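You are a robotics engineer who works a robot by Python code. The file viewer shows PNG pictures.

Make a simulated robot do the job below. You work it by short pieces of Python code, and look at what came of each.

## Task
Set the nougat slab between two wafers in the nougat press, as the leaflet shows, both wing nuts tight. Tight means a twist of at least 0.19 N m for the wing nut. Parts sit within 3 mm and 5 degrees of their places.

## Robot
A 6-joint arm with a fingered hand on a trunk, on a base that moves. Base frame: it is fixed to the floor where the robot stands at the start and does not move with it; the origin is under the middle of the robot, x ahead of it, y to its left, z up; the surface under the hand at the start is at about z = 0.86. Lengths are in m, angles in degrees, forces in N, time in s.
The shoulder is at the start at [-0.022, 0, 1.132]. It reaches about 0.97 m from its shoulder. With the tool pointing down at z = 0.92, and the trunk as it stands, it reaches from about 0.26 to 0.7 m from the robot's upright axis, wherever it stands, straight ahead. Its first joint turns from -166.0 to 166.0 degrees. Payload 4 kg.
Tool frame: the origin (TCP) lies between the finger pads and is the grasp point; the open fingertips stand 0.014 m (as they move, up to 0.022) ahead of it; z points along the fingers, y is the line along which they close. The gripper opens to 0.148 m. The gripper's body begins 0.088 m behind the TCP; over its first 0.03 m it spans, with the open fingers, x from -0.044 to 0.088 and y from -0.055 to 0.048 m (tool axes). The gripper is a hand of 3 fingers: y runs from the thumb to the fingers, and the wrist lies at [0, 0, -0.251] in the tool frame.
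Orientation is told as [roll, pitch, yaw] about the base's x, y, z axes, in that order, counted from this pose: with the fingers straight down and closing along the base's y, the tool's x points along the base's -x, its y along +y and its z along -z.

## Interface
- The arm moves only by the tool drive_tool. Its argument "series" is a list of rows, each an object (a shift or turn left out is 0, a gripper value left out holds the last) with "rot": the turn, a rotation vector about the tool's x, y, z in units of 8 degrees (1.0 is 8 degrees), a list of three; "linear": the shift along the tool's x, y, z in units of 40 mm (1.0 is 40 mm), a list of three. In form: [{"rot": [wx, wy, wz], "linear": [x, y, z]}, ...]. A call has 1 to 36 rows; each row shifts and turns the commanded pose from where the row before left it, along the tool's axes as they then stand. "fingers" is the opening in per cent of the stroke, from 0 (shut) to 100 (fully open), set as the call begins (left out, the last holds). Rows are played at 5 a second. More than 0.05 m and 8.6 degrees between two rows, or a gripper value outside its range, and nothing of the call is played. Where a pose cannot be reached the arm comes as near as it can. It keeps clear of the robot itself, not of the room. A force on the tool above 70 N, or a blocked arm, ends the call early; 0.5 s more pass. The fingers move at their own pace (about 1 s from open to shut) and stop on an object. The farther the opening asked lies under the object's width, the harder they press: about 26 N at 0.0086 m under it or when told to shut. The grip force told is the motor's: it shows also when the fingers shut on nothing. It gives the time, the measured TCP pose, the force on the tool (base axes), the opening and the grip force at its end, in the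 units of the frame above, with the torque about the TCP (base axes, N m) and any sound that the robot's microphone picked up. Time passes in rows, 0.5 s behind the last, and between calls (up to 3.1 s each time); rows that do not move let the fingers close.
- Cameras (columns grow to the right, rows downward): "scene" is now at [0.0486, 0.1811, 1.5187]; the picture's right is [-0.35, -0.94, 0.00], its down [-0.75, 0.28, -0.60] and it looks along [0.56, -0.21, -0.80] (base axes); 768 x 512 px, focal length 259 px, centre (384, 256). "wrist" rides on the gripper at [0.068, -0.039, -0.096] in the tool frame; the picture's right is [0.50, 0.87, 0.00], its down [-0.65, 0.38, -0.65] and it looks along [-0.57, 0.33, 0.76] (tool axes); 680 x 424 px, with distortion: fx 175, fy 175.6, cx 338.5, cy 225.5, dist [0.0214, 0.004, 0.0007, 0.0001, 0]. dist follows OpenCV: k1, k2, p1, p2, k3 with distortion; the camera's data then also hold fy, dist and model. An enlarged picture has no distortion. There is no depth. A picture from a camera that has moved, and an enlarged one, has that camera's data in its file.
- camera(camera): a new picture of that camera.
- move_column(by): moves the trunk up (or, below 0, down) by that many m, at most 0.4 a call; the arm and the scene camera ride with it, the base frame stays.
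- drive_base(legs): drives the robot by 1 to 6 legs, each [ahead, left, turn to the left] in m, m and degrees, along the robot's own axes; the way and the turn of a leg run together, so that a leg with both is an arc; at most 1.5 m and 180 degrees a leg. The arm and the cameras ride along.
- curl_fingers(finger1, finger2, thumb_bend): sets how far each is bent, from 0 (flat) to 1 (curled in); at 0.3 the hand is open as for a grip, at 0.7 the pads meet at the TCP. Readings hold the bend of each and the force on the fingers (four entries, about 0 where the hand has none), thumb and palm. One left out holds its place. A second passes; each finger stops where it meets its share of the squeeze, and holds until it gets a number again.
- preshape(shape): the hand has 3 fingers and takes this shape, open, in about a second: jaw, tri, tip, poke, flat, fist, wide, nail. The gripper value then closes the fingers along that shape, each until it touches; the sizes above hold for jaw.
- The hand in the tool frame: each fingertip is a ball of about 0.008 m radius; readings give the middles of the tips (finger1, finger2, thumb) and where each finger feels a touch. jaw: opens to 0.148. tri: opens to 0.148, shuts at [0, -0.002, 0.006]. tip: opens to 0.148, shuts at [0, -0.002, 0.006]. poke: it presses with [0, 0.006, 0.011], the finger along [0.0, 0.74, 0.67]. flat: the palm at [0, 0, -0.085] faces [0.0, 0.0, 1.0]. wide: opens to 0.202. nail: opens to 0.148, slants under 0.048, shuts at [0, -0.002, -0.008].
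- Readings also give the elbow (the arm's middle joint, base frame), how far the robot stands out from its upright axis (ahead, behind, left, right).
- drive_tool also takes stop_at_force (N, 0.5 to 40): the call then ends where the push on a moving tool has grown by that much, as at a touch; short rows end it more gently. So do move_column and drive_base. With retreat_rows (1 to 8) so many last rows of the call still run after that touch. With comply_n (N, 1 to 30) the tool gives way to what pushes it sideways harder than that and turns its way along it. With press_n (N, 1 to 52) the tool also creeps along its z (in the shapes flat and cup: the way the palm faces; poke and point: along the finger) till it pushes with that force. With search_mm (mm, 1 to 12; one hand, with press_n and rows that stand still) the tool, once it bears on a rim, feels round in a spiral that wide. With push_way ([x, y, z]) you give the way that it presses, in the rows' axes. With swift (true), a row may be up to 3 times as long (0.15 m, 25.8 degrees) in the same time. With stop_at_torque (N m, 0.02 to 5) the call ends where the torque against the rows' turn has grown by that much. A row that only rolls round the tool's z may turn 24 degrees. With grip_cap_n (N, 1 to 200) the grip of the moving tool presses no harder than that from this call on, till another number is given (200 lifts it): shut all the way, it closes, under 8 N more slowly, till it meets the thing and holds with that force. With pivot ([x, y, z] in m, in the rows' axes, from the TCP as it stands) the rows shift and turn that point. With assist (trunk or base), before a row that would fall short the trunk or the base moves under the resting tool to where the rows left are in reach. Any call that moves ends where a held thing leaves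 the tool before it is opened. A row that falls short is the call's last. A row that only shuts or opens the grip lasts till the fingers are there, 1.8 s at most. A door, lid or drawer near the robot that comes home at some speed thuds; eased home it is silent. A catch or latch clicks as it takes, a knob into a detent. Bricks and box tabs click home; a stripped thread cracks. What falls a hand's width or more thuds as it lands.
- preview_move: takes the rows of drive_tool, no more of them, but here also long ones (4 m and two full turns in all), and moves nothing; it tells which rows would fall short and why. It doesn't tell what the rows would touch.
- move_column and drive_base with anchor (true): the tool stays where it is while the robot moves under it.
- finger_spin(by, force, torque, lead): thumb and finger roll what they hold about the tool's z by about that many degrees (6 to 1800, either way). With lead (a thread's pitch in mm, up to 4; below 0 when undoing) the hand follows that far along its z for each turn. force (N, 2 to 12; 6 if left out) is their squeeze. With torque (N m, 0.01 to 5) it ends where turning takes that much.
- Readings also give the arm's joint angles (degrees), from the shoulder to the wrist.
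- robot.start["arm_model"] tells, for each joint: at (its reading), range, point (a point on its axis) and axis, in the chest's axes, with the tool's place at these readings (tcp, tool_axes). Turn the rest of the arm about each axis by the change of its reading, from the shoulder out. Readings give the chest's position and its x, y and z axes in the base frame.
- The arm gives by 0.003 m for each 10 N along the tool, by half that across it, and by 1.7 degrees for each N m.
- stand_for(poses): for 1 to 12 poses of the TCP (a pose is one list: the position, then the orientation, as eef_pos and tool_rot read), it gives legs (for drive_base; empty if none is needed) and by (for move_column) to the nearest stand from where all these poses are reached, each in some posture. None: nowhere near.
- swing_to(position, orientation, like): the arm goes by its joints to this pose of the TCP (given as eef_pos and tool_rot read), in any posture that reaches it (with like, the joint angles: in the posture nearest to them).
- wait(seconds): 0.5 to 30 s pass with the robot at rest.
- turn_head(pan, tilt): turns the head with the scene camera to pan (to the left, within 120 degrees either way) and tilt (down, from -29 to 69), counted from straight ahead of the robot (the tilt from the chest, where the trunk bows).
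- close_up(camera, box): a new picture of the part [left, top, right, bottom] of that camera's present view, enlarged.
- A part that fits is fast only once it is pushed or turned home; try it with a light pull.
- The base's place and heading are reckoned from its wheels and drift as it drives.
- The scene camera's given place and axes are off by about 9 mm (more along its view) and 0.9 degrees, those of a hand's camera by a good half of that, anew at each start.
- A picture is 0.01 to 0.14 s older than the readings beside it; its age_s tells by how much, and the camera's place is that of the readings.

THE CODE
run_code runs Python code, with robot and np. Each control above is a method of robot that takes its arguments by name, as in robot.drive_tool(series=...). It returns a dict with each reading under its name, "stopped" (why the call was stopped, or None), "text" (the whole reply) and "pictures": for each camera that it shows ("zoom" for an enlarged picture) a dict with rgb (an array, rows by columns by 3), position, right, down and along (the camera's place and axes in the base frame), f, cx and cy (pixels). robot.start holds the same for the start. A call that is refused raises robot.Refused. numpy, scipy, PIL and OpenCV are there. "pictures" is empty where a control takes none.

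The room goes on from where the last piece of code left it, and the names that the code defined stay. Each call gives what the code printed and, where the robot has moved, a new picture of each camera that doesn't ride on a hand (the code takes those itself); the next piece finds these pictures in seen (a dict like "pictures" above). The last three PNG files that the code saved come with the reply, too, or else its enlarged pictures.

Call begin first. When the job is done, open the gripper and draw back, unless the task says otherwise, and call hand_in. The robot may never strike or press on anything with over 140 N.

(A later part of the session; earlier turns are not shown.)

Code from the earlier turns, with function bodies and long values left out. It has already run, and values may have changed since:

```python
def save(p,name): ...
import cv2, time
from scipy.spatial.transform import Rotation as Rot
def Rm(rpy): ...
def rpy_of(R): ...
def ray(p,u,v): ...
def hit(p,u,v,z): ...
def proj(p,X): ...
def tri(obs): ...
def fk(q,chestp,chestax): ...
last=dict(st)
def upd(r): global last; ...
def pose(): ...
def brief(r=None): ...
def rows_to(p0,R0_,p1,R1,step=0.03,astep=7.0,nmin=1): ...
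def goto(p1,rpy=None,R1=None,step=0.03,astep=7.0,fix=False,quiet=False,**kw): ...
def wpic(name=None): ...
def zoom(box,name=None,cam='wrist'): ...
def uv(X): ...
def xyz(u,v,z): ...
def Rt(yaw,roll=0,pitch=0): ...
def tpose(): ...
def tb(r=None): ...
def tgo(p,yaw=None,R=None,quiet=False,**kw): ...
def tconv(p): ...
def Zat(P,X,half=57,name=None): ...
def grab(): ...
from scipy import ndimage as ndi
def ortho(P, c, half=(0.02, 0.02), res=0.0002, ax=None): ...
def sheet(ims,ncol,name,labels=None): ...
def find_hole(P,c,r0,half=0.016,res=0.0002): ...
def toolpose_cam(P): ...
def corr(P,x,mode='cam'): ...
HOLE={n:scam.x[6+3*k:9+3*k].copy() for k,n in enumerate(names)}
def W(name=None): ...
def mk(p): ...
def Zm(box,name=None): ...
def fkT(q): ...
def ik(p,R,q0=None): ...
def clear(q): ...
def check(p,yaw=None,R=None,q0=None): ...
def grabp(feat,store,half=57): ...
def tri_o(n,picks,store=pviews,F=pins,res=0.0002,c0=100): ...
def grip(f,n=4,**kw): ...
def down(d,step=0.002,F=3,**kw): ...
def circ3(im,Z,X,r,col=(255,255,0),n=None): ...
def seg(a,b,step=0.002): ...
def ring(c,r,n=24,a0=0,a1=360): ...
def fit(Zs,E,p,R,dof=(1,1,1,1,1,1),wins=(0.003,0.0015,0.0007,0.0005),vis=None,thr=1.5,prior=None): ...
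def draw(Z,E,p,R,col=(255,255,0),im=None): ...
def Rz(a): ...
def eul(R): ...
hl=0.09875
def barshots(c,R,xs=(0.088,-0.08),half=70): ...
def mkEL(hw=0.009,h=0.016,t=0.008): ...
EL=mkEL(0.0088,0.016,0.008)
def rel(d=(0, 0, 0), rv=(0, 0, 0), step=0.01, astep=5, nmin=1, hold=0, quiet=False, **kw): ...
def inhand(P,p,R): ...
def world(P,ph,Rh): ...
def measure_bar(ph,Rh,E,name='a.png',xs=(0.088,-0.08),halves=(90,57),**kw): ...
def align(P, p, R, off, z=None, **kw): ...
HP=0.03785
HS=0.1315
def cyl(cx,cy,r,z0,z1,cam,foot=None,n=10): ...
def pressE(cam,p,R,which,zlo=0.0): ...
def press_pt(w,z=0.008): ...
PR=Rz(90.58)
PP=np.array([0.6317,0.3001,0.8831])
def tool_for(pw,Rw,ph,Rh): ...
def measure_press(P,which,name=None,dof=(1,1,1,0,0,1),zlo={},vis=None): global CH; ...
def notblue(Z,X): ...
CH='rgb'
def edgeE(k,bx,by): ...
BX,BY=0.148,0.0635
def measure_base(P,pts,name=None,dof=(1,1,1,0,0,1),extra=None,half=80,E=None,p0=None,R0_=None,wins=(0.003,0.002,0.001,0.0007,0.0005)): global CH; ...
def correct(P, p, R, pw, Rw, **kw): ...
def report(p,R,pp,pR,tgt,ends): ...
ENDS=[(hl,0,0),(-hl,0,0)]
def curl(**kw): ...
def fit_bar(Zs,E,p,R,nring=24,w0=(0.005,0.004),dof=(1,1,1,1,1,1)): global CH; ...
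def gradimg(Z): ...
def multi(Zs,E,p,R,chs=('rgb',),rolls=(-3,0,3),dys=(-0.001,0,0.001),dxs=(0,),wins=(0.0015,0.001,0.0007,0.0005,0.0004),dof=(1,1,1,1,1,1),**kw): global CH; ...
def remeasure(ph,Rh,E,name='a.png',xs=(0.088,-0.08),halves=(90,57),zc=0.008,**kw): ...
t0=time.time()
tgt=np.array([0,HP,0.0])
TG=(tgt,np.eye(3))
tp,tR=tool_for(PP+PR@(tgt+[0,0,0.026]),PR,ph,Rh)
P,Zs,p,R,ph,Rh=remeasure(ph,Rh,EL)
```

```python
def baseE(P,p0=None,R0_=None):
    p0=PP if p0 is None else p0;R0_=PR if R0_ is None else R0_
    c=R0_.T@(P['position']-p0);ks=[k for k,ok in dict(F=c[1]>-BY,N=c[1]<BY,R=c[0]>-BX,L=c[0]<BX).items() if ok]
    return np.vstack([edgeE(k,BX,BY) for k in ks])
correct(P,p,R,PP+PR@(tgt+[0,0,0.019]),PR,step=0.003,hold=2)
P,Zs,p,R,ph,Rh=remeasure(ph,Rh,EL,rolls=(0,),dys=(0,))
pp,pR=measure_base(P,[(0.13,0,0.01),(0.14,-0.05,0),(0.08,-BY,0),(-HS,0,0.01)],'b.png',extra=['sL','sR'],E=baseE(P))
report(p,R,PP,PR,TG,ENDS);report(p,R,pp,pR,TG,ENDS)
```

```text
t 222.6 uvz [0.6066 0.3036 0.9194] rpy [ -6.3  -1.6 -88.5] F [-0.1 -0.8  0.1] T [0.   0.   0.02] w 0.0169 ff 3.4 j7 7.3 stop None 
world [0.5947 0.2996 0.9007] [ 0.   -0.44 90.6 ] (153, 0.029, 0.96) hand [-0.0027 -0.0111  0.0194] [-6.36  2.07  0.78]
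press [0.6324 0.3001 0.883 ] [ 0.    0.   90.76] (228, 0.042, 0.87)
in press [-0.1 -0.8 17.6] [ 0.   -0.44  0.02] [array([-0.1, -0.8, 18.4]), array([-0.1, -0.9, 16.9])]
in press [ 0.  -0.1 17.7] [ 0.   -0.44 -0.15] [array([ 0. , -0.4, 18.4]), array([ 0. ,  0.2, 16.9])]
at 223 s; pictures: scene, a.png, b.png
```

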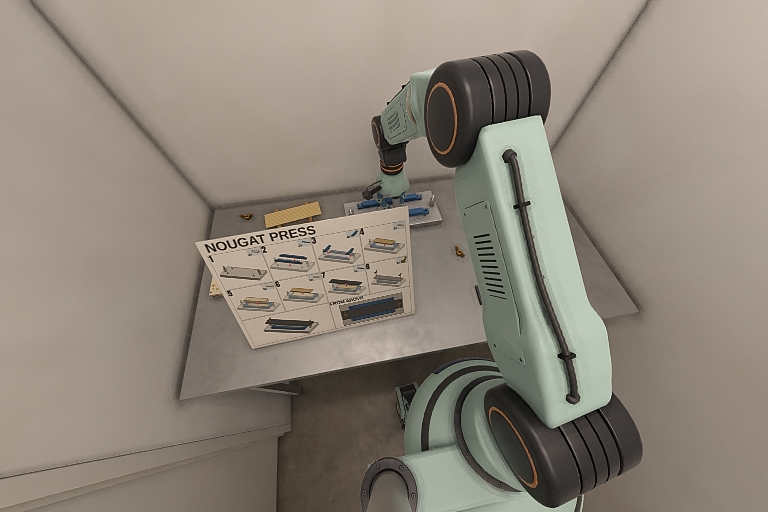

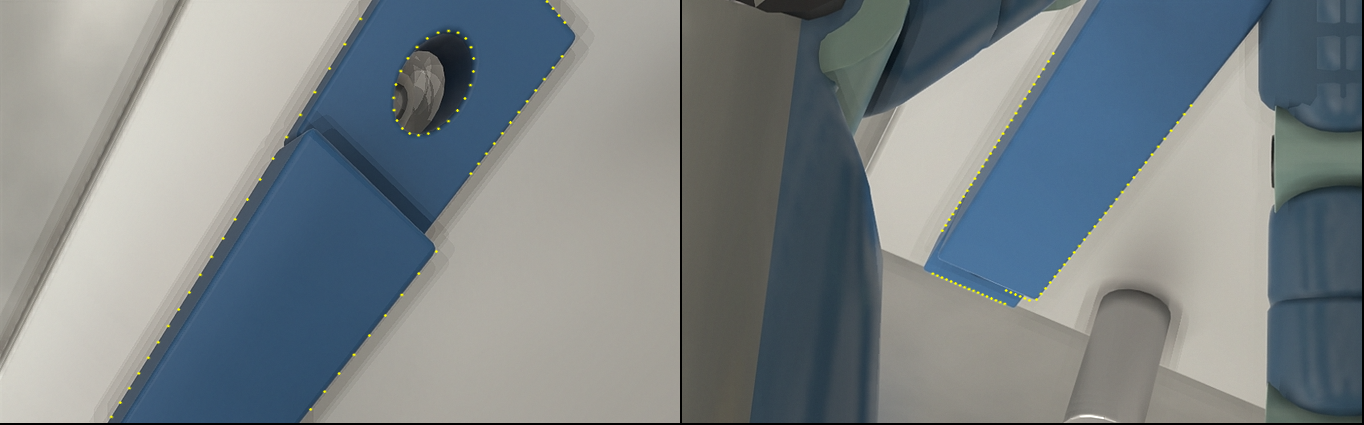

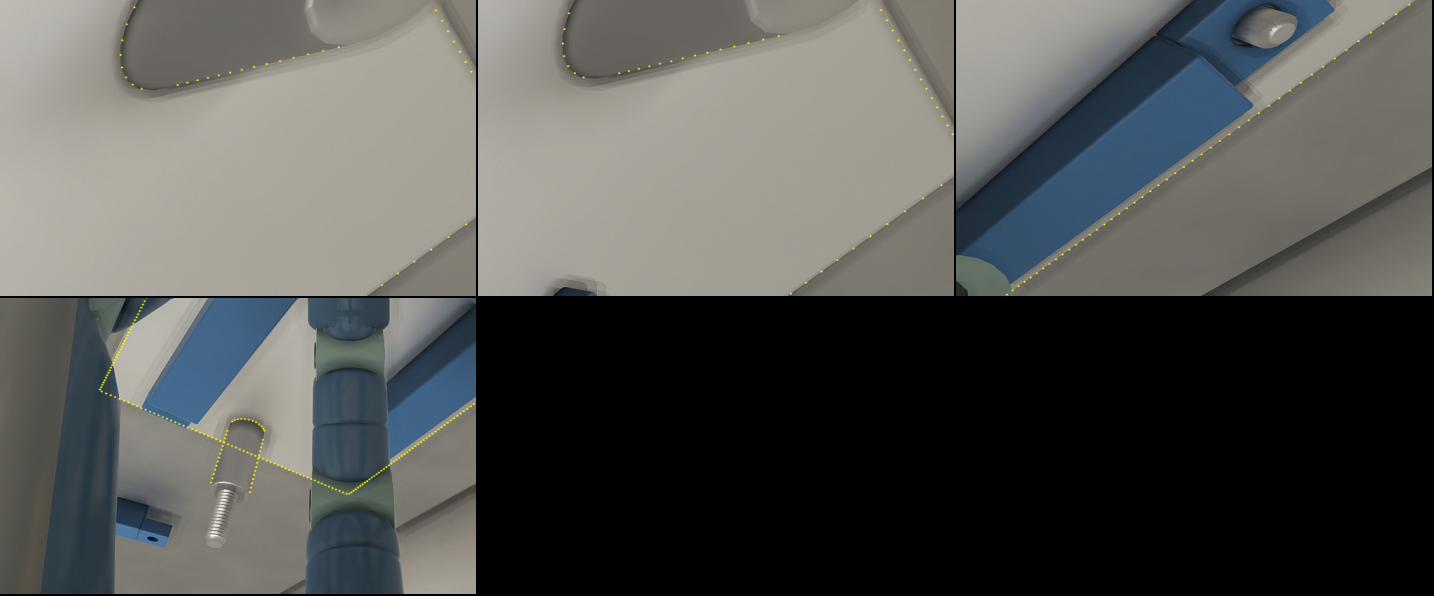

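```python
rel((0,0,-0.0165),step=0.0015,stop_at_force=3);print(last['finger forces'])
P,Zs,p,R,ph,Rh=remeasure(ph,Rh,EL,chs=('rgb','blue'),rolls=(0,),dys=(0,));report(p,R,PP,PR,TG,ENDS)
```

```text
t 225.7 uvz [0.607  0.3026 0.902 ] rpy [ -6.3  -2.1 -88.5] F [-1.6 -0.1 -0.2] T [ 0.    0.04 -0.02] w 0.0172 ff 2.5 j7 7.8 stop stopped in row 11: the held thing left the tool; the commanded pose is now the measured one 
[1.4, 1.1, 0.0, 0.1, 2.3, 0.0]
world [0.5947 0.2989 0.8841] [ 4.44  0.16 90.72] (143, 0.026, 0.95) hand [-0.0024 -0.0111  0.0202] [-1.88  2.12  0.62]
in press [-0.8 -0.8  1. ] [4.44 0.16 0.14] [array([-0.8, -0.6,  0.7]), array([-0.8, -1.1,  1.2])]
at 226 s; pictures: scene, a.png
```

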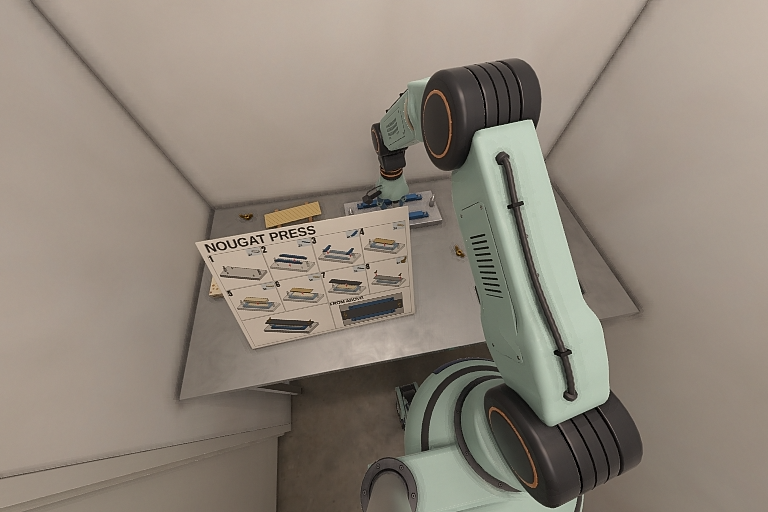

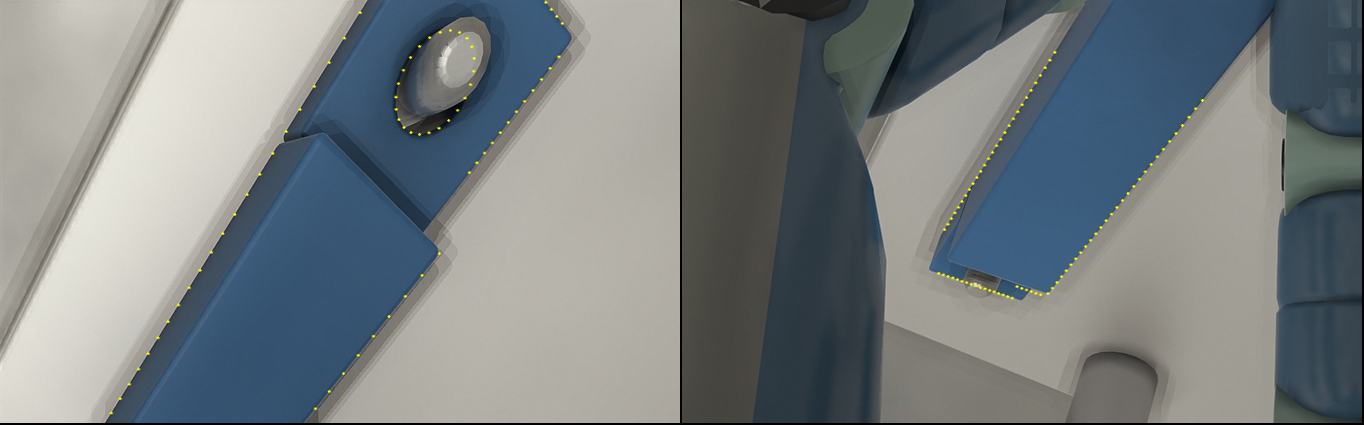

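```python
curl(thumb_bend=0.52)
rel((0.003,0,0.001),hold=1)
rel((0,0,0.045),step=0.01,hold=2)
P=W('a.png')
ph,Rh=inhand(P,PP+PR@tgt,PR)
P,Zs,p,R,ph,Rh=measure_bar(ph,Rh,EL,'b.png');report(p,R,PP,PR,TG,ENDS)
```

```text
0.0293 0.1 [0.7, 0.69, 0.54] [0.1, 0.0, 0.0, 0.0, 0.0, 0.1] [[0.0071, 0.0037, 0.0052], [-0.0081, 0.0043, 0.0061], [-0.0004, -0.0395, 0.0069]] None
t 227.8 uvz [0.6098 0.3034 0.9038] rpy [ -6.3  -2.1 -88.5] F [-0.3 -0.5 -0.1] T [ 0.02 -0.    0.01] w 0.0314 ff 0.1 j7 7.8 stop None 
t 229.2 uvz [0.6099 0.3032 0.9483] rpy [ -6.4  -2.  -88.5] F [0.2 0.5 0.4] T [-0.   -0.04  0.  ] w 0.0314 ff 0.1 j7 7.6 stop None 
world [0.5939 0.2992 0.8819] [-2.21  0.   90.67] (167, 0.078, 0.91) hand [-0.0005 -0.0088  0.0661] [-8.68  2.09  0.55]
in press [-0.5 -0.1 -1.2] [-2.21  0.    0.09] [array([-0.5,  0.1, -1.2]), array([-0.5, -0.2, -1.2])]
at 229 s; pictures: scene, a.png, b.png
```

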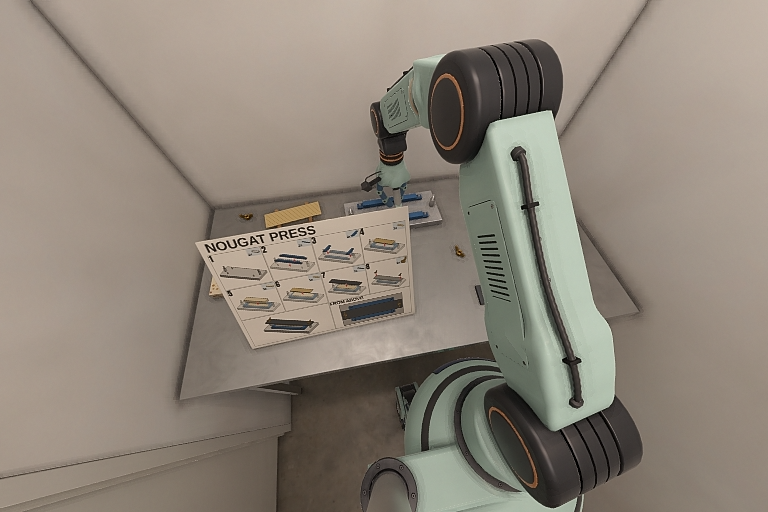

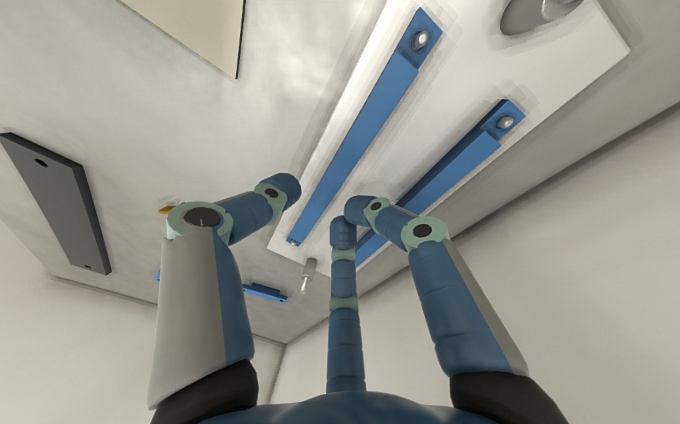

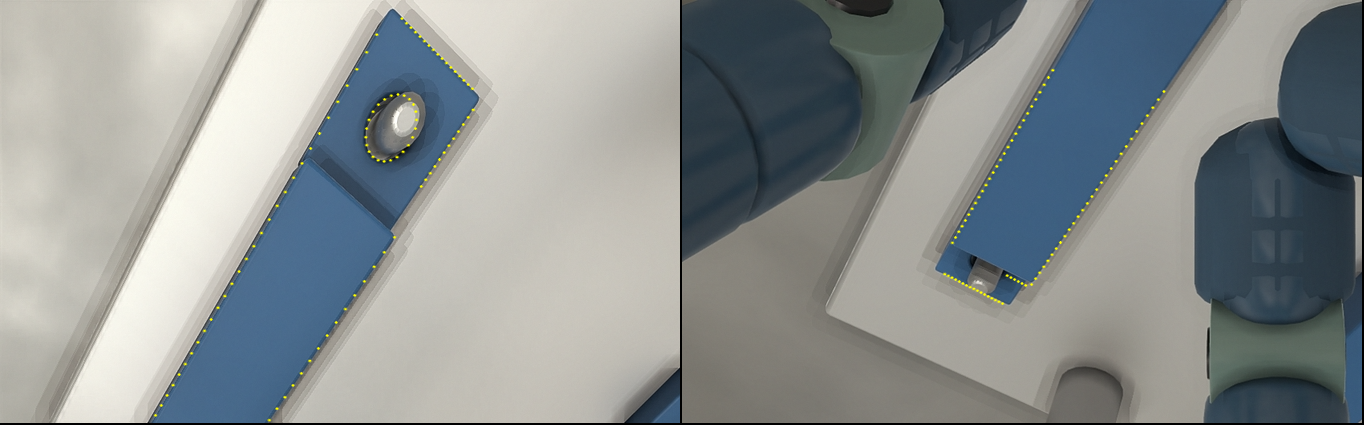

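```python
hs=HP;hw=0.0088;Ls=hs+hw
ES=np.vstack([ring((hs,0,0.016),0.0036),ring((-hs,0,0.016),0.0036),seg((Ls,-hw,0.008),(Ls,hw,0.008),0.001),seg((-Ls,-hw,0.016),(-Ls,hw,0.016),0.001),
   seg((0.022,-hw,0.016),(Ls,-hw,0.016),0.001),seg((-Ls,-hw,0.016),(-0.025,-hw,0.016),0.001),seg((0.031,hw,0.008),(Ls,hw,0.008),0.001),seg((-Ls,hw,0.008),(-0.036,hw,0.008),0.001),seg((0.012,hw,0),(0.027,hw,0),0.001),seg((-0.028,hw,0),(-0.018,hw,0),0.001)])
tgo([0.61,0.29,0.99],yaw=-90)
c=(HOLE['S1a']+HOLE['S1b'])/2;c[2]=0.86;d=HOLE['S1b']-HOLE['S1a'];ang=np.degrees(np.arctan2(d[1],d[0]));yaw=ang-180
tp=c+Rt(yaw)@np.array([0,0.011,0])
tgo([tp[0],tp[1],0.97],yaw=yaw)
grip(15,4);curl(thumb_bend=0.55);curl(thumb_bend=0.55)
tgo([tp[0],tp[1],0.9],yaw=yaw,step=0.015);upd(robot.wait(seconds=0.5))
P=W();ph,Rh=inhand(P,c,Rz(ang))
P,Zs,p,R,ph,Rh=measure_bar(ph,Rh,ES,'a.png',xs=(0.033,-0.033),halves=(57,57),nring=48);save(P,'b.png')
```

```text
t 230.1 uvz [0.6095 0.2899 0.9887] rpy [ -0.1   0.  -89.9] F [ 0.  -0.3  0.1] T [0.   0.02 0.  ] w 0.0314 ff 0.0 j7 6.0 stop None 
t 232.9 uvz [ 0.6054 -0.012   0.9715] rpy [   0.     0.  -169.1] F [ 0.3 -0.1 -0.2] T [-0.02  0.    0.04] w 0.0314 ff 0.1 j7 54.2 stop None 
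0.0328 0.0 [0.64, 0.64, 0.55] [0.0, 0.0, 0.0, 0.0, 0.0, 0.1] [[0.0162, 0.0097, 0.0057], [-0.0153, 0.01, 0.0052], [0.0004, -0.035, 0.0058]] None
0.0334 0.1 [0.64, 0.64, 0.55] [0.0, 0.0, 0.0, 0.0, 0.0, 0.1] [[0.0162, 0.0097, 0.0057], [-0.0153, 0.01, 0.0052], [-0.0007, -0.0359, 0.0063]] None
t 238.2 uvz [ 0.6064 -0.0137  0.8979] rpy [  -0.4   -0.1 -168.9] F [-0.1  0.4  0.1] T [-0.03  0.01  0.01] w 0.0334 ff 0.2 j7 53.4 stop None 
world [ 0.6028 -0.0066  0.858 ] [-10.04   0.27  11.12] (156, 0.062, 0.92) hand [-0.0014 -0.0094  0.04  ] [-10.3   -0.34  -0.01]
at 239 s; pictures: scene, a.png, b.png
```

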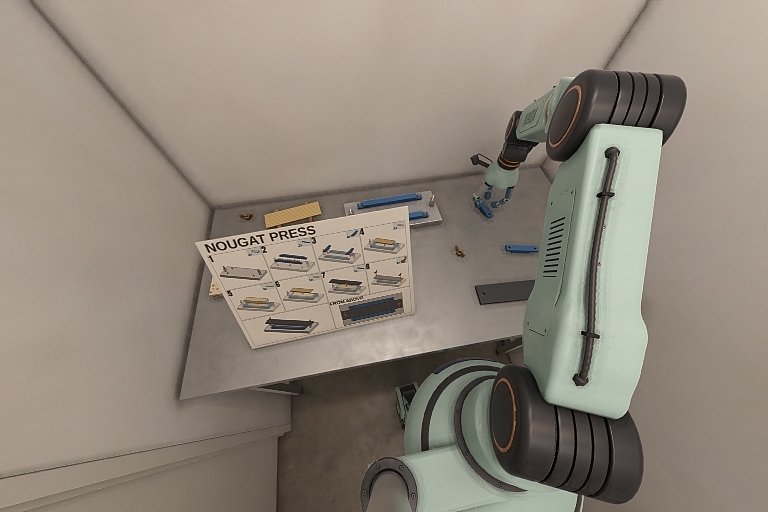

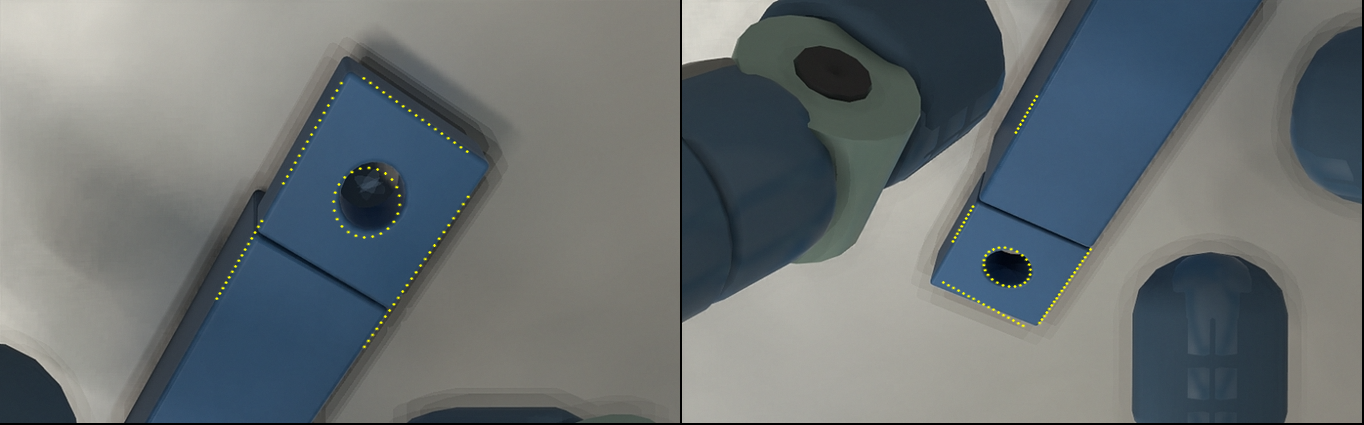

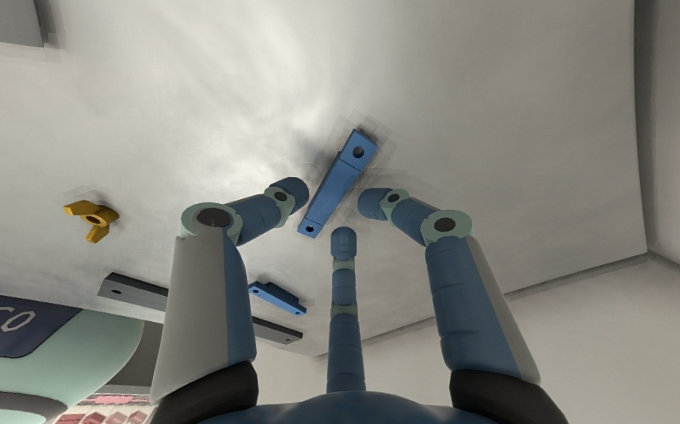

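```python
p,R,q=multi(Zs,ES,c+[0,-0.002,-0.0005],Rz(ang),rolls=(0,),dys=(-0.002,-0.001,0,0.001),dxs=(-0.001,0.001),dof=(1,1,1,0,0,1));print(p,eul(R),q)
p2,R2,q=multi(Zs,ES,p,R,rolls=(0,),dys=(0,),wins=(0.0005,0.0004));print(p2,eul(R2),q)
sheet([draw(Z,ES,p,R) for Z in Zs],2,'a.png');print(inhand(P,p,R)[0])
```

```text
[ 0.6037 -0.0033  0.8597] [ 0.    0.   11.16] (179, 0.033, 0.98)
[ 0.6038 -0.0032  0.86  ] [-0.15 -0.38 11.26] (180, 0.029, 0.97)
[ 0.0001 -0.0124  0.0384]
at 239 s; pictures: a.png
```

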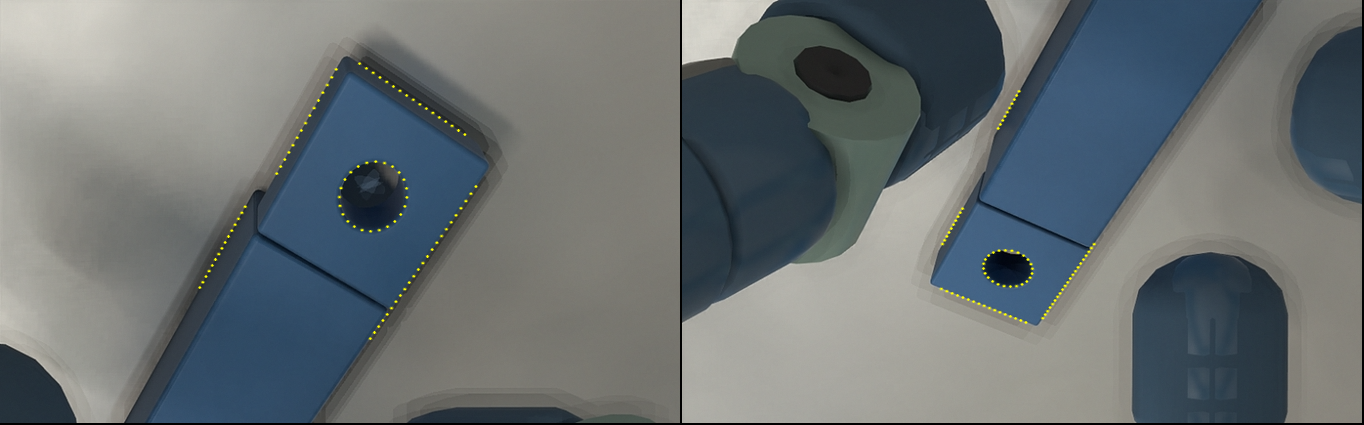

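```python
align(P,p,R,(0,-0.012),z=P['cp'][2]-0.012,step=0.006)
r=rel((0,0,-0.009),step=0.0015,stop_at_force=3,grip_cap_n=8)
P=W();ph,Rh=inhand(P,p,R)
P,Zs,p,R,ph,Rh=remeasure(ph,Rh,ES,xs=(0.033,-0.033),halves=(57,57),rolls=(0,),dxs=(-0.001,0.001),dof=(1,1,1,0,0,1))
align(P,p,R,(0,-0.0078),hold=1)
curl(thumb_bend=0.595);curl(thumb_bend=0.635)
r=upd(robot.wait(seconds=1));print(r['finger forces'],r['fingertips'],r.get('touch'))
P=W('b.png')
```

```text
t 239.6 uvz [ 0.6068 -0.0143  0.8863] rpy [   0.1   -0.1 -168.9] F [-0.3  0.5  0.5] T [0.04 0.02 0.01] w 0.0334 ff 0.1 j7 54.0 stop None 
t 241.2 uvz [ 0.606  -0.0151  0.8775] rpy [   0.1   -0.2 -168.9] F [ 1.2 -0.3  0.1] T [ 0.    0.   -0.01] w 0.0334 ff 0.1 j7 54.0 stop None 
world [ 0.6039 -0.0032  0.8602] [ 0.    0.   11.16] (180, 0.025, 0.99) hand [ 0.     -0.0127  0.0181] [ 0.1   0.19 -0.06]
t 241.8 uvz [ 0.6067 -0.0105  0.8794] rpy [   0.1   -0.1 -168.9] F [-0.1 -0.4 -0.3] T [0.   0.   0.01] w 0.0334 ff 0.0 j7 54.4 stop None 
0.0267 0.1 [0.64, 0.64, 0.59] [0.0, 0.1, 0.0, 0.0, 0.1, 0.1] [[0.0162, 0.0097, 0.0057], [-0.0153, 0.01, 0.0052], [0.0002, -0.028, 0.0064]] None
0.02 2.6 [0.63, 0.64, 0.63] [1.3, 1.3, 0.1, 0.0, 2.8, 0.0] [[0.0177, 0.0118, 0.0058], [-0.0159, 0.0116, 0.0054], [-0.0002, -0.0198, 0.0053]] [[0.0179, 0.0044, 0.0064], [-0.0161, 0.0038, 0.0049], [0.0004, -0.0137, 0.006]]
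[1.2, 1.0, 0.0, 0.0, 2.5, 0.0] [[0.0177, 0.0118, 0.0058], [-0.0159, 0.0116, 0.0054], [-0.0002, -0.0198, 0.0053]] [[0.0171, 0.0038, 0.0058], [-0.0156, 0.0043, 0.0049], [0.0003, -0.0143, 0.0062]]
at 245 s; pictures: scene, a.png, b.png
```

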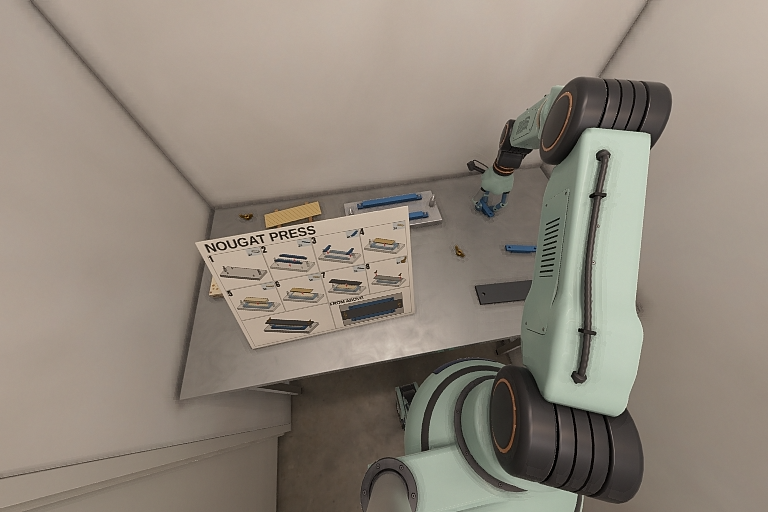

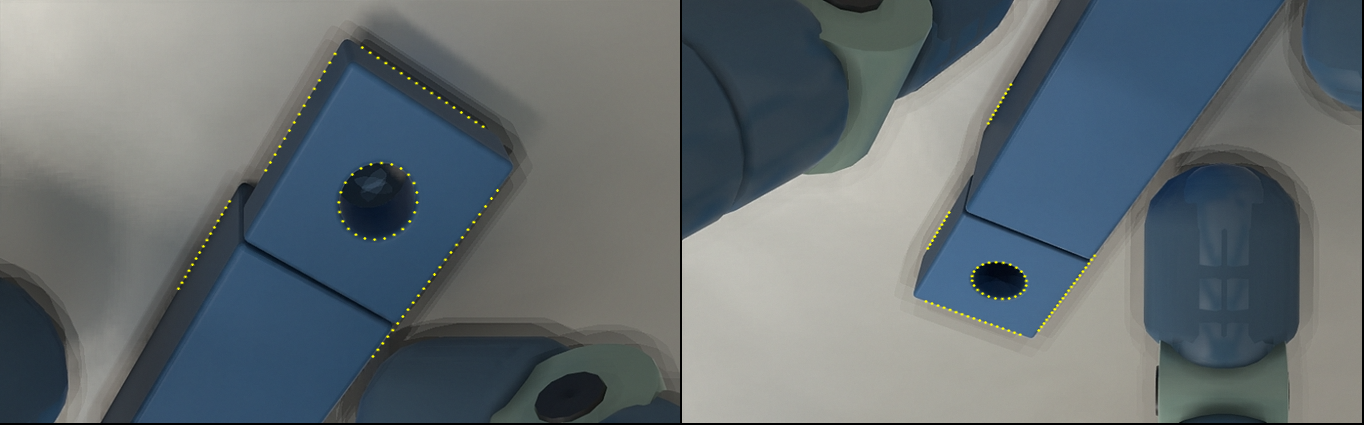

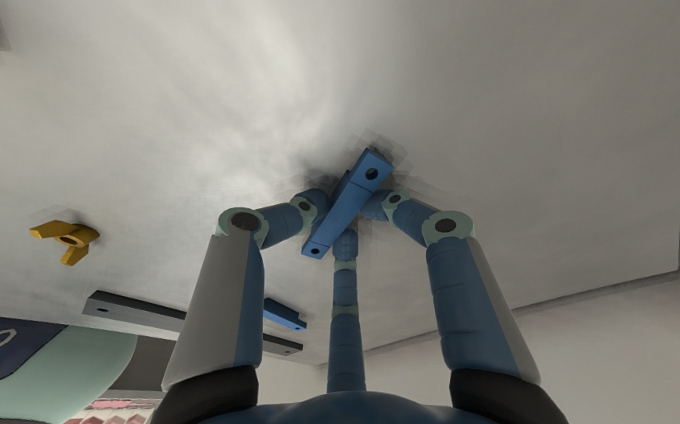

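```python
rel((0,0,0.015),step=0.004,hold=5);print(last['finger forces'],last['fingertips'],last['mean force'])
SK=dict(xs=(0.033,-0.033),halves=(57,57))
ph=np.array([0,-0.0048,0.019]);Rh=np.diag([1.,-1,-1])
P,Zs,p,R,ph,Rh=remeasure(ph,Rh,ES,dxs=(-0.001,0.001),**SK)
r=upd(robot.wait(seconds=3));print(r['finger forces'],r['fingertips'])
P,Zs,p,R,ph,Rh=remeasure(ph,Rh,ES,rolls=(0,),dys=(0,),**SK)
```

```text
t 246.8 uvz [ 0.6047 -0.0105  0.8917] rpy [   0.1   -0.2 -168.9] F [-0.4  0.2 -0.1] T [-0.03  0.03 -0.03] w 0.0203 ff 2.6 j7 54.3 stop None 
[1.2, 1.1, 0.1, 0.1, 2.3, 0.0] [[0.0177, 0.0118, 0.0058], [-0.0159, 0.0116, 0.0054], [-0.0002, -0.0198, 0.0053]] [-0.36, 0.02, -0.16]
world [ 0.6039 -0.005   0.8763] [ 4.83 -0.32 11.78] (174, 0.07, 0.91) hand [-0.0008 -0.0061  0.0169] [ 4.96  0.46 -0.7 ]
[1.2, 1.1, 0.0, 0.0, 2.2, 0.0] [[0.0177, 0.0118, 0.0058], [-0.0159, 0.0116, 0.0054], [-0.0002, -0.0198, 0.0053]]
world [ 0.604  -0.005   0.8764] [ 4.88 -0.38 11.77] (174, 0.061, 0.92) hand [-0.0007 -0.0062  0.0168] [ 5.01  0.53 -0.7 ]
at 250 s; pictures: scene, a.png
```

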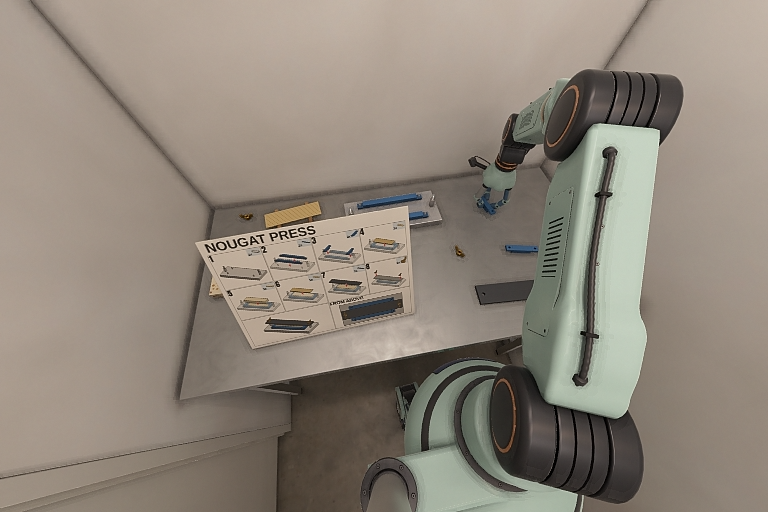

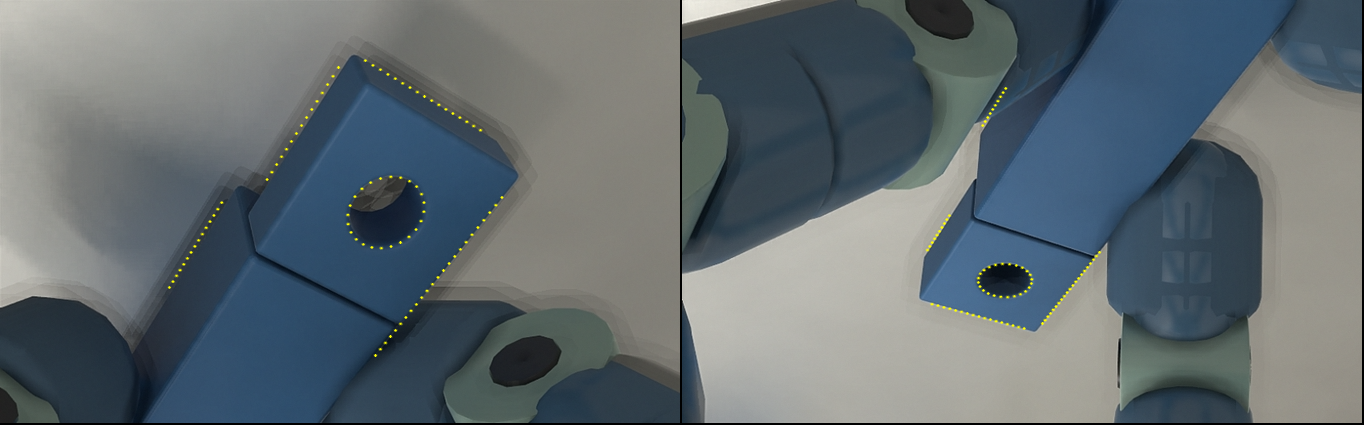

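```python
def multi(Zs,E,p,R,chs=('rgb',),rolls=(-3,0,3),dys=(-0.001,0,0.001),dxs=(0,),pitches=(0,),dzs=(0,),wins=(0.0015,0.001,0.0007,0.0005,0.0004),dof=(1,1,1,1,1,1),**kw):
    global CH
    import itertools
    best=None;p0=p.copy();pri=lambda pp,RR:(pp-p0)*1000*0.03
    for CH,ro,dy,dx,pi,dz in itertools.product(chs,rolls,dys,dxs,pitches,dzs):
        try: a,b,q=fit(Zs,E,p+R@[dx,dy,dz],R@Rot.from_euler('xy',[ro,pi],degrees=True).as_matrix(),wins=wins,dof=dof,prior=pri,**kw)
        except Exception as e: continue
        sc=q[0]*q[2]-200*q[1]
        if best is None or sc>best[0]: best=(sc,a,b,q)
    return best[1:]
ES2=ES[~((ES[:,0]<-0.015)&(ES[:,2]<0.001))&~((ES[:,1]<-0.008)&(np.abs(ES[:,0])<0.031))]
p,R,q=multi(Zs,ES2,p,R,chs=('rgb','blue'),rolls=(0,3),dys=(0,),pitches=(-2,0,2),dzs=(-0.001,0.001),wins=(0.001,0.0007,0.0005,0.0004));ph,Rh=inhand(P,p,R);print(q,ph,eul(Rh@np.diag([1,-1,-1])))
sheet([draw(Z,ES2,p,R) for Z in Zs],2,'a.png')
n=np.array([0.5,-0.866,0])
for px in [(394,197),(446,225),(490,375)]:
    o=P['cR'].T@(P['position']-P['cp']);d=P['cR'].T@ray(P,*px);X=o+d*(0.0105-o@n)/(d@n);print(px,'r',X@[0.866,0.5,0],'z',X[2])
```

```text
(157, 0.037, 1.0) [-0.0011 -0.0055  0.0176] [ 3.57 -0.17 -0.33]
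(394, 197) r 0.03543831456501582 z -0.010886305120406961
(446, 225) r 0.048252449653214756 z -0.04144472318784859
(490, 375) r 0.03796601889697668 z -0.08406409882317176
at 250 s; pictures: a.png
```

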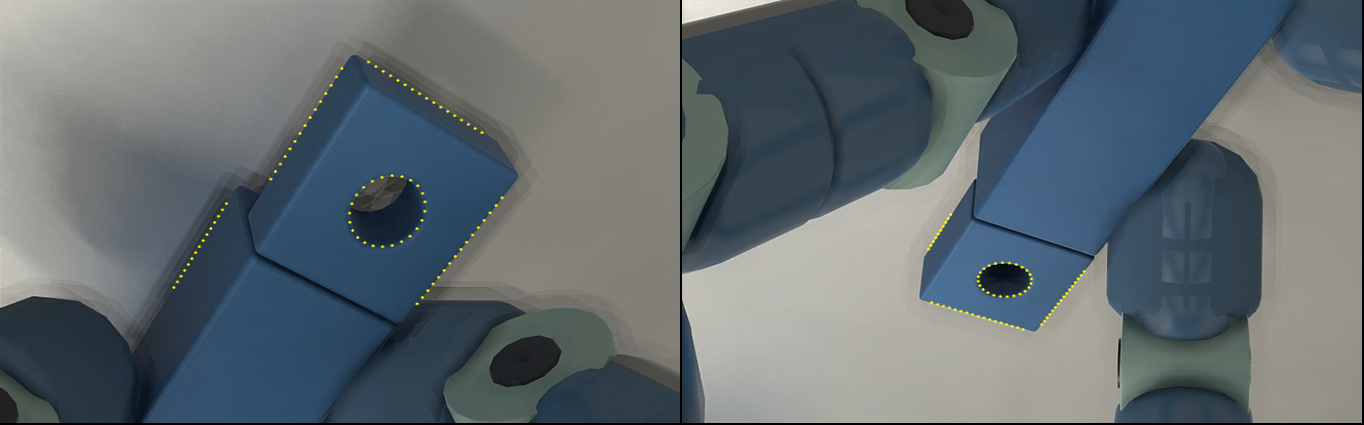

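```python
tgt=np.array([-hl,0,0.0]);TG=(tgt,Rz(-90));ENDS=[(hs,0,0.008),(-hs,0,0.008)]
rel((0,0,0.075),step=0.015)
tp,tR=tool_for(PP+PR@(tgt+[0,0,0.07]),PR@TG[1],ph,Rh);check(tp,R=tR)
tgo(tp,R=tR,step=0.015)
tp,tR=tool_for(PP+PR@(tgt+[0,0,0.022]),PR@TG[1],ph,Rh)
tgo(tp,R=tR,step=0.006,stop_at_force=3);upd(robot.wait(seconds=0.5))
P,Zs,p,R,ph,Rh=remeasure(ph,Rh,ES2,rolls=(0,),dys=(0,),chs=('rgb','blue'),**SK);save(P,'c.png')
report(p,R,PP,PR,TG,ENDS)
pp,pR=measure_base(P,[(-HS,0,0.01),(-0.13,-0.06,0),(-0.07,-BY,0),(-0.03,BY,0),(-0.14,0.05,0)],'b.png',extra=['sR'],E=baseE(P))
report(p,R,pp,pR,TG,ENDS)
```

```text
t 251.3 uvz [ 0.6047 -0.0097  0.9684] rpy [   0.1   -0.1 -168.9] F [1.2 0.1 0.5] T [-0.02  0.04  0.01] w 0.0203 ff 2.1 j7 54.5 stop None 
[0.6338 0.197  0.971 ] None q [ 1. 41. -0. 82. -4. 52. 90.] err 0.0 {'upper': 0.204, 'fore': 0.14, 'wrist': 0.164, 'cam': 0.253, 'fing': 0.168}
t 254.5 uvz [0.634  0.197  0.9701] rpy [   3.5    0.4 -179.5] F [ 0.1 -0.2  1.1] T [-0.01  0.   -0.01] w 0.0203 ff 2.1 j7 90.1 stop None 
t 256.8 uvz [0.6328 0.1977 0.9239] rpy [   3.5    0.2 -179.8] F [-0.4 -0.1 -0.6] T [-0.01 -0.    0.  ] w 0.0203 ff 1.7 j7 91.0 stop None 
world [0.6306 0.2004 0.9059] [ 0.01 -0.16  0.57] (157, 0.036, 1.0) hand [-0.001  -0.0055  0.0176] [ 3.57 -0.12 -0.4 ]
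in press [-0.9  2.1 22.8] [ 0.01 -0.16 -0.01] [array([-0.9,  2.1, 22.9]), array([-0.9,  2.1, 22.7])]
press [0.6317 0.2996 0.8842] [ 0.    0.   90.64] (149, 0.029, 0.88)
in press [-0.5  2.2 21.7] [ 0.01 -0.16 -0.07] [array([-0.5,  2.2, 21.8]), array([-0.4,  2.2, 21.6])]
at 257 s; pictures: scene, a.png, c.png, b.png
```

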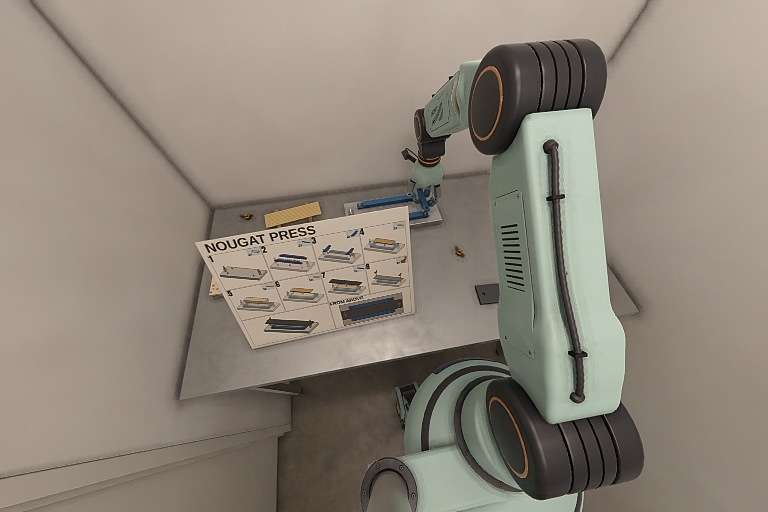

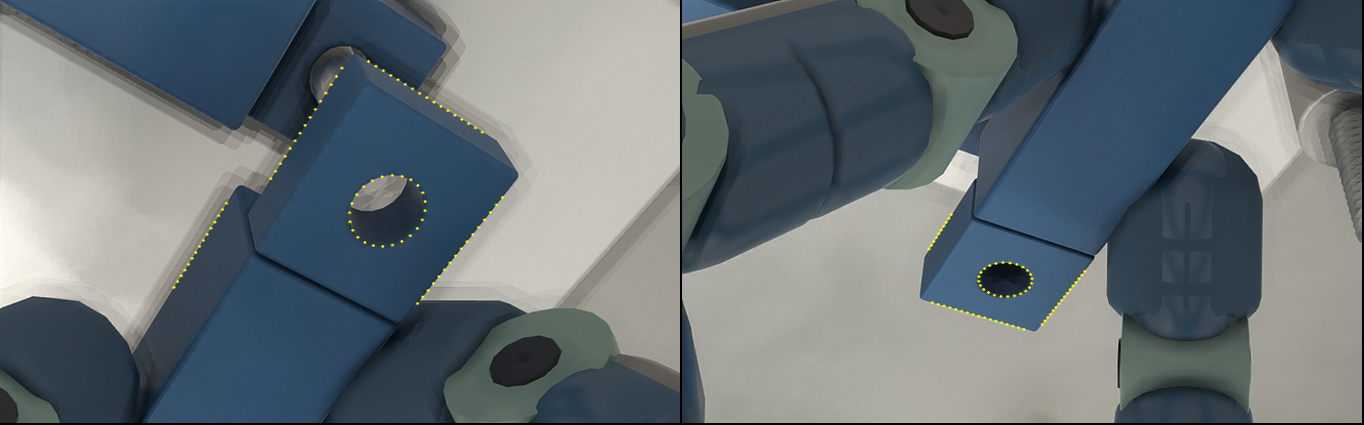

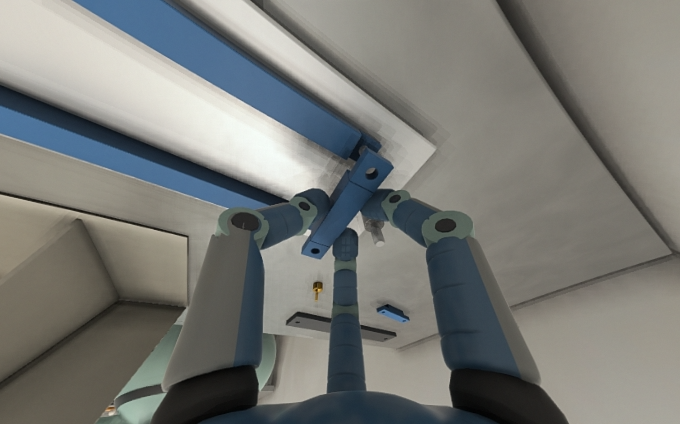

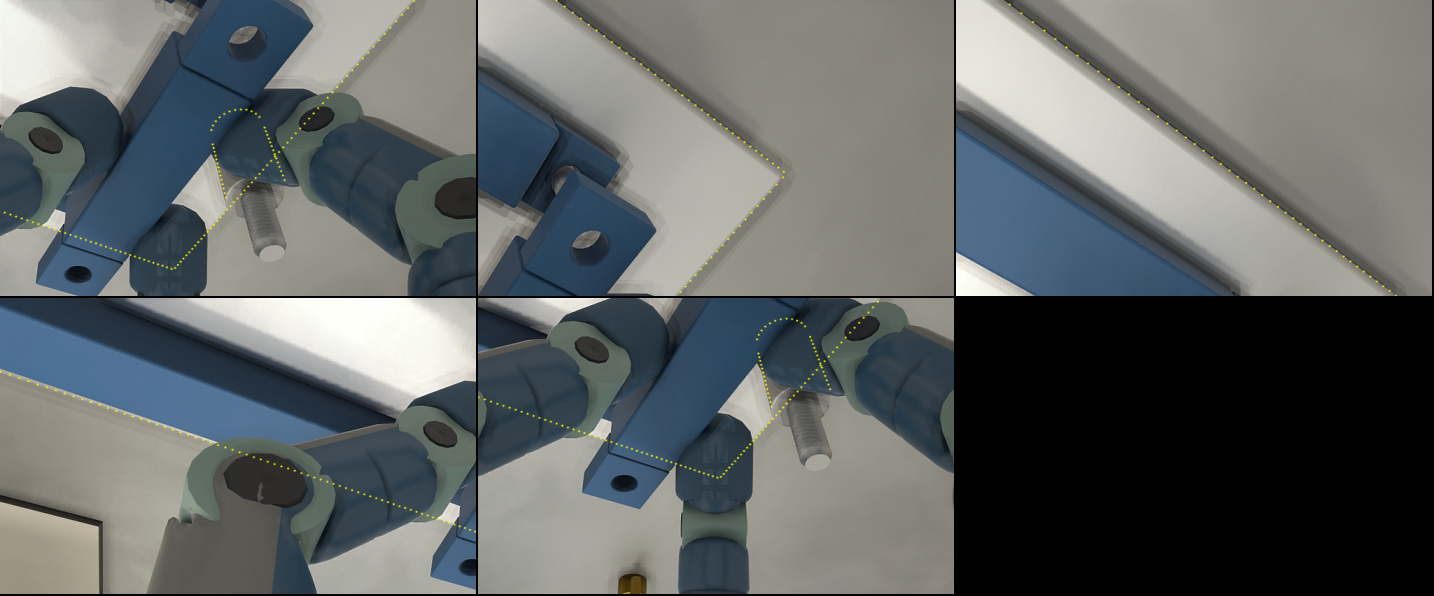

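```python
correct(P,p,R,pp+pR@(tgt+[0,0,0.011]),pR@TG[1],step=0.003,hold=2)
P,Zs,p,R,ph,Rh=remeasure(ph,Rh,ES2,rolls=(0,),dys=(0,),chs=('rgb','blue'),**SK)
report(p,R,PP,PR,TG,ENDS)
pp,pR=measure_base(P,[(-HS,0,0.01),(-0.13,-0.06,0),(-0.07,-BY,0),(-0.03,BY,0),(-0.14,0.05,0)],None,extra=['sR'],E=baseE(P))
report(p,R,pp,pR,TG,ENDS)
```

```text
t 258.5 uvz [0.635  0.1982 0.9127] rpy [   3.5    0.3 -179.8] F [0.2 0.4 0.2] T [ 0.02 -0.04  0.  ] w 0.0203 ff 2.7 j7 91.2 stop None 
world [0.6337 0.2011 0.8936] [-0.22 -0.05  0.46] (157, 0.039, 1.0) hand [-0.0011 -0.0054  0.0177] [ 3.39 -0.18 -0.37]
in press [-0.2 -1.  10.5] [-0.22 -0.05 -0.12] [array([-0.3, -1. , 10.5]), array([-0.1, -1. , 10.5])]
press [0.6313 0.2984 0.8816] [ 0.    0.   90.61] (109, 0.048, 0.89)
in press [ 1.5 -1.4 12. ] [-0.22 -0.05 -0.15] [array([ 1.4, -1.4, 12. ]), array([ 1.6, -1.4, 12. ])]
at 259 s; pictures: scene, a.png
```

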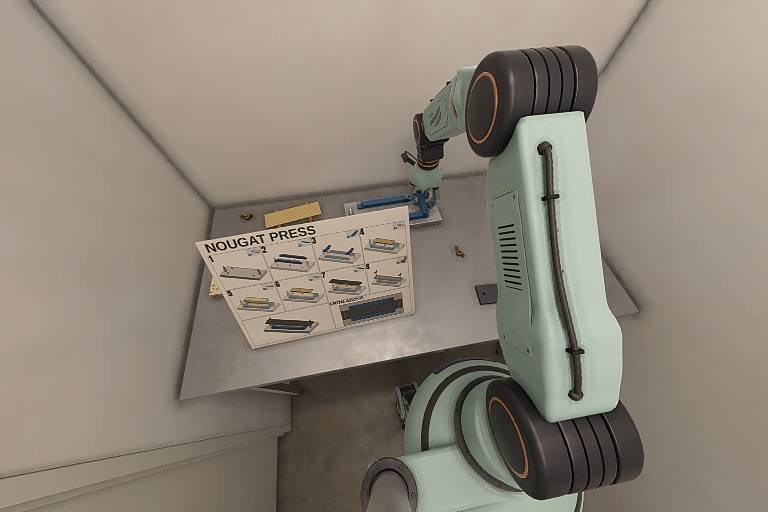

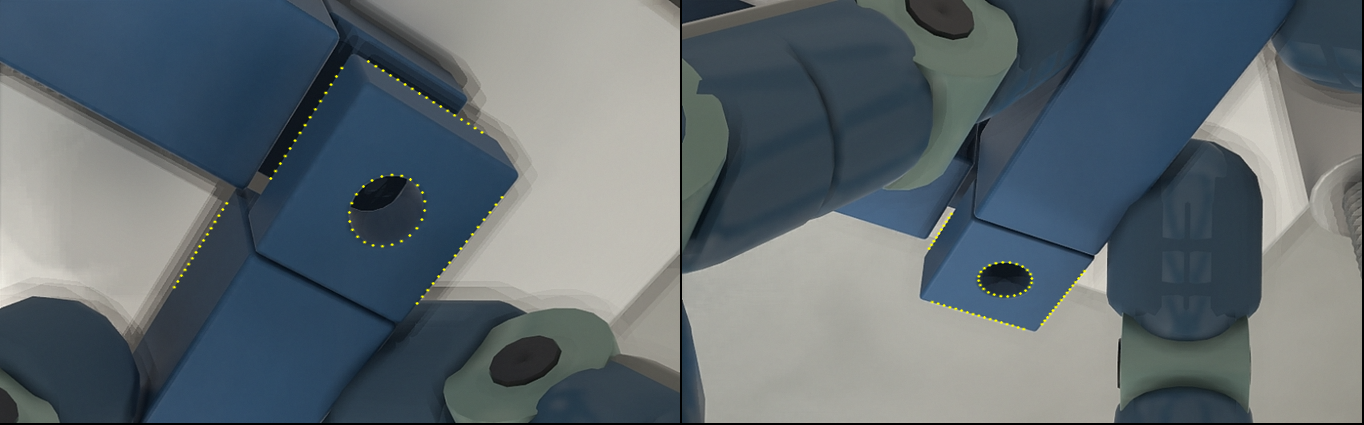

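```python
def frame_end(P,Zs,sx,name=None,pp0=None,pR0=None):
    global CH
    pp0=PP if pp0 is None else pp0;pR0=PR if pR0 is None else pR0
    c=pR0.T@(P['position']-pp0);xe=sx*(hl-0.009);out=[];ims=[Z['rgb'].copy() for Z in Zs]
    for sy in (-1,1):
        y0=sy*HP;yf=y0+hw*(1 if c[1]<y0 else -1)
        E=[seg((xe,y0-hw,0.016),(xe,y0+hw,0.016),0.001),seg((xe-sx*0.04,yf,0.016),(xe,yf,0.016),0.001)]
        yn=2*y0-yf
        E.append(seg((xe-sx*0.04,yn,0.016),(xe,yn,0.016),0.001) if abs(c[1]-y0)<hw else seg((xe-sx*0.04,yn,0),(xe-sx*0.005,yn,0),0.001))
        E=np.vstack(E)
        p_,R_,q=multi(Zs,E,pp0,pR0,chs=('rgb','blue'),rolls=(0,),dys=(-0.0007,0.0007),dxs=(-0.0007,0.0007),dof=(1,1,0,0,0,0),wins=(0.001,0.0006,0.0004))
        print('long bar',sy,(1000*pR0.T@(p_-pp0)).round(2),q);out.append(p_)
        ims=[draw(Z,E,p_,R_,im=im) for Z,im in zip(Zs,ims)]
    if name: sheet(ims,2,name)
    return out
Zs2=[Zat(P,PP+PR@np.array([-hl+0.02,sy*HP,0.016]),70) for sy in (-1,1)]
o=frame_end(P,Zs2,-1,'a.png')
pp,pR=measure_base(P,[(-HS,0,0.01),(-0.13,-0.06,0),(-0.07,-BY,0),(-0.03,BY,0),(-0.14,0.05,0)],None,extra=['sR'],E=baseE(P),dof=(1,1,0,0,0,1))
report(p,R,pp,pR,TG,ENDS);report(p,R,np.mean(o,0),PR,TG,ENDS)
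```

```text
long bar -1 [-1.37 -0.71  0.  ] (85, 0.064, 0.99)
long bar 1 [ 0.03 -1.01  0.  ] (70, 0.093, 0.86)
press [0.6325 0.2996 0.8831] [ 0.   0.  90.6] (105, 0.076, 0.87)
in press [ 0.3 -0.2 10.5] [-0.22 -0.05 -0.13] [array([ 0.2, -0.2, 10.5]), array([ 0.4, -0.2, 10.5])]
in press [ 0.4 -0.2 10.5] [-0.22 -0.05 -0.12] [array([ 0.4, -0.2, 10.5]), array([ 0.5, -0.2, 10.5])]
at 259 s; pictures: a.png
```

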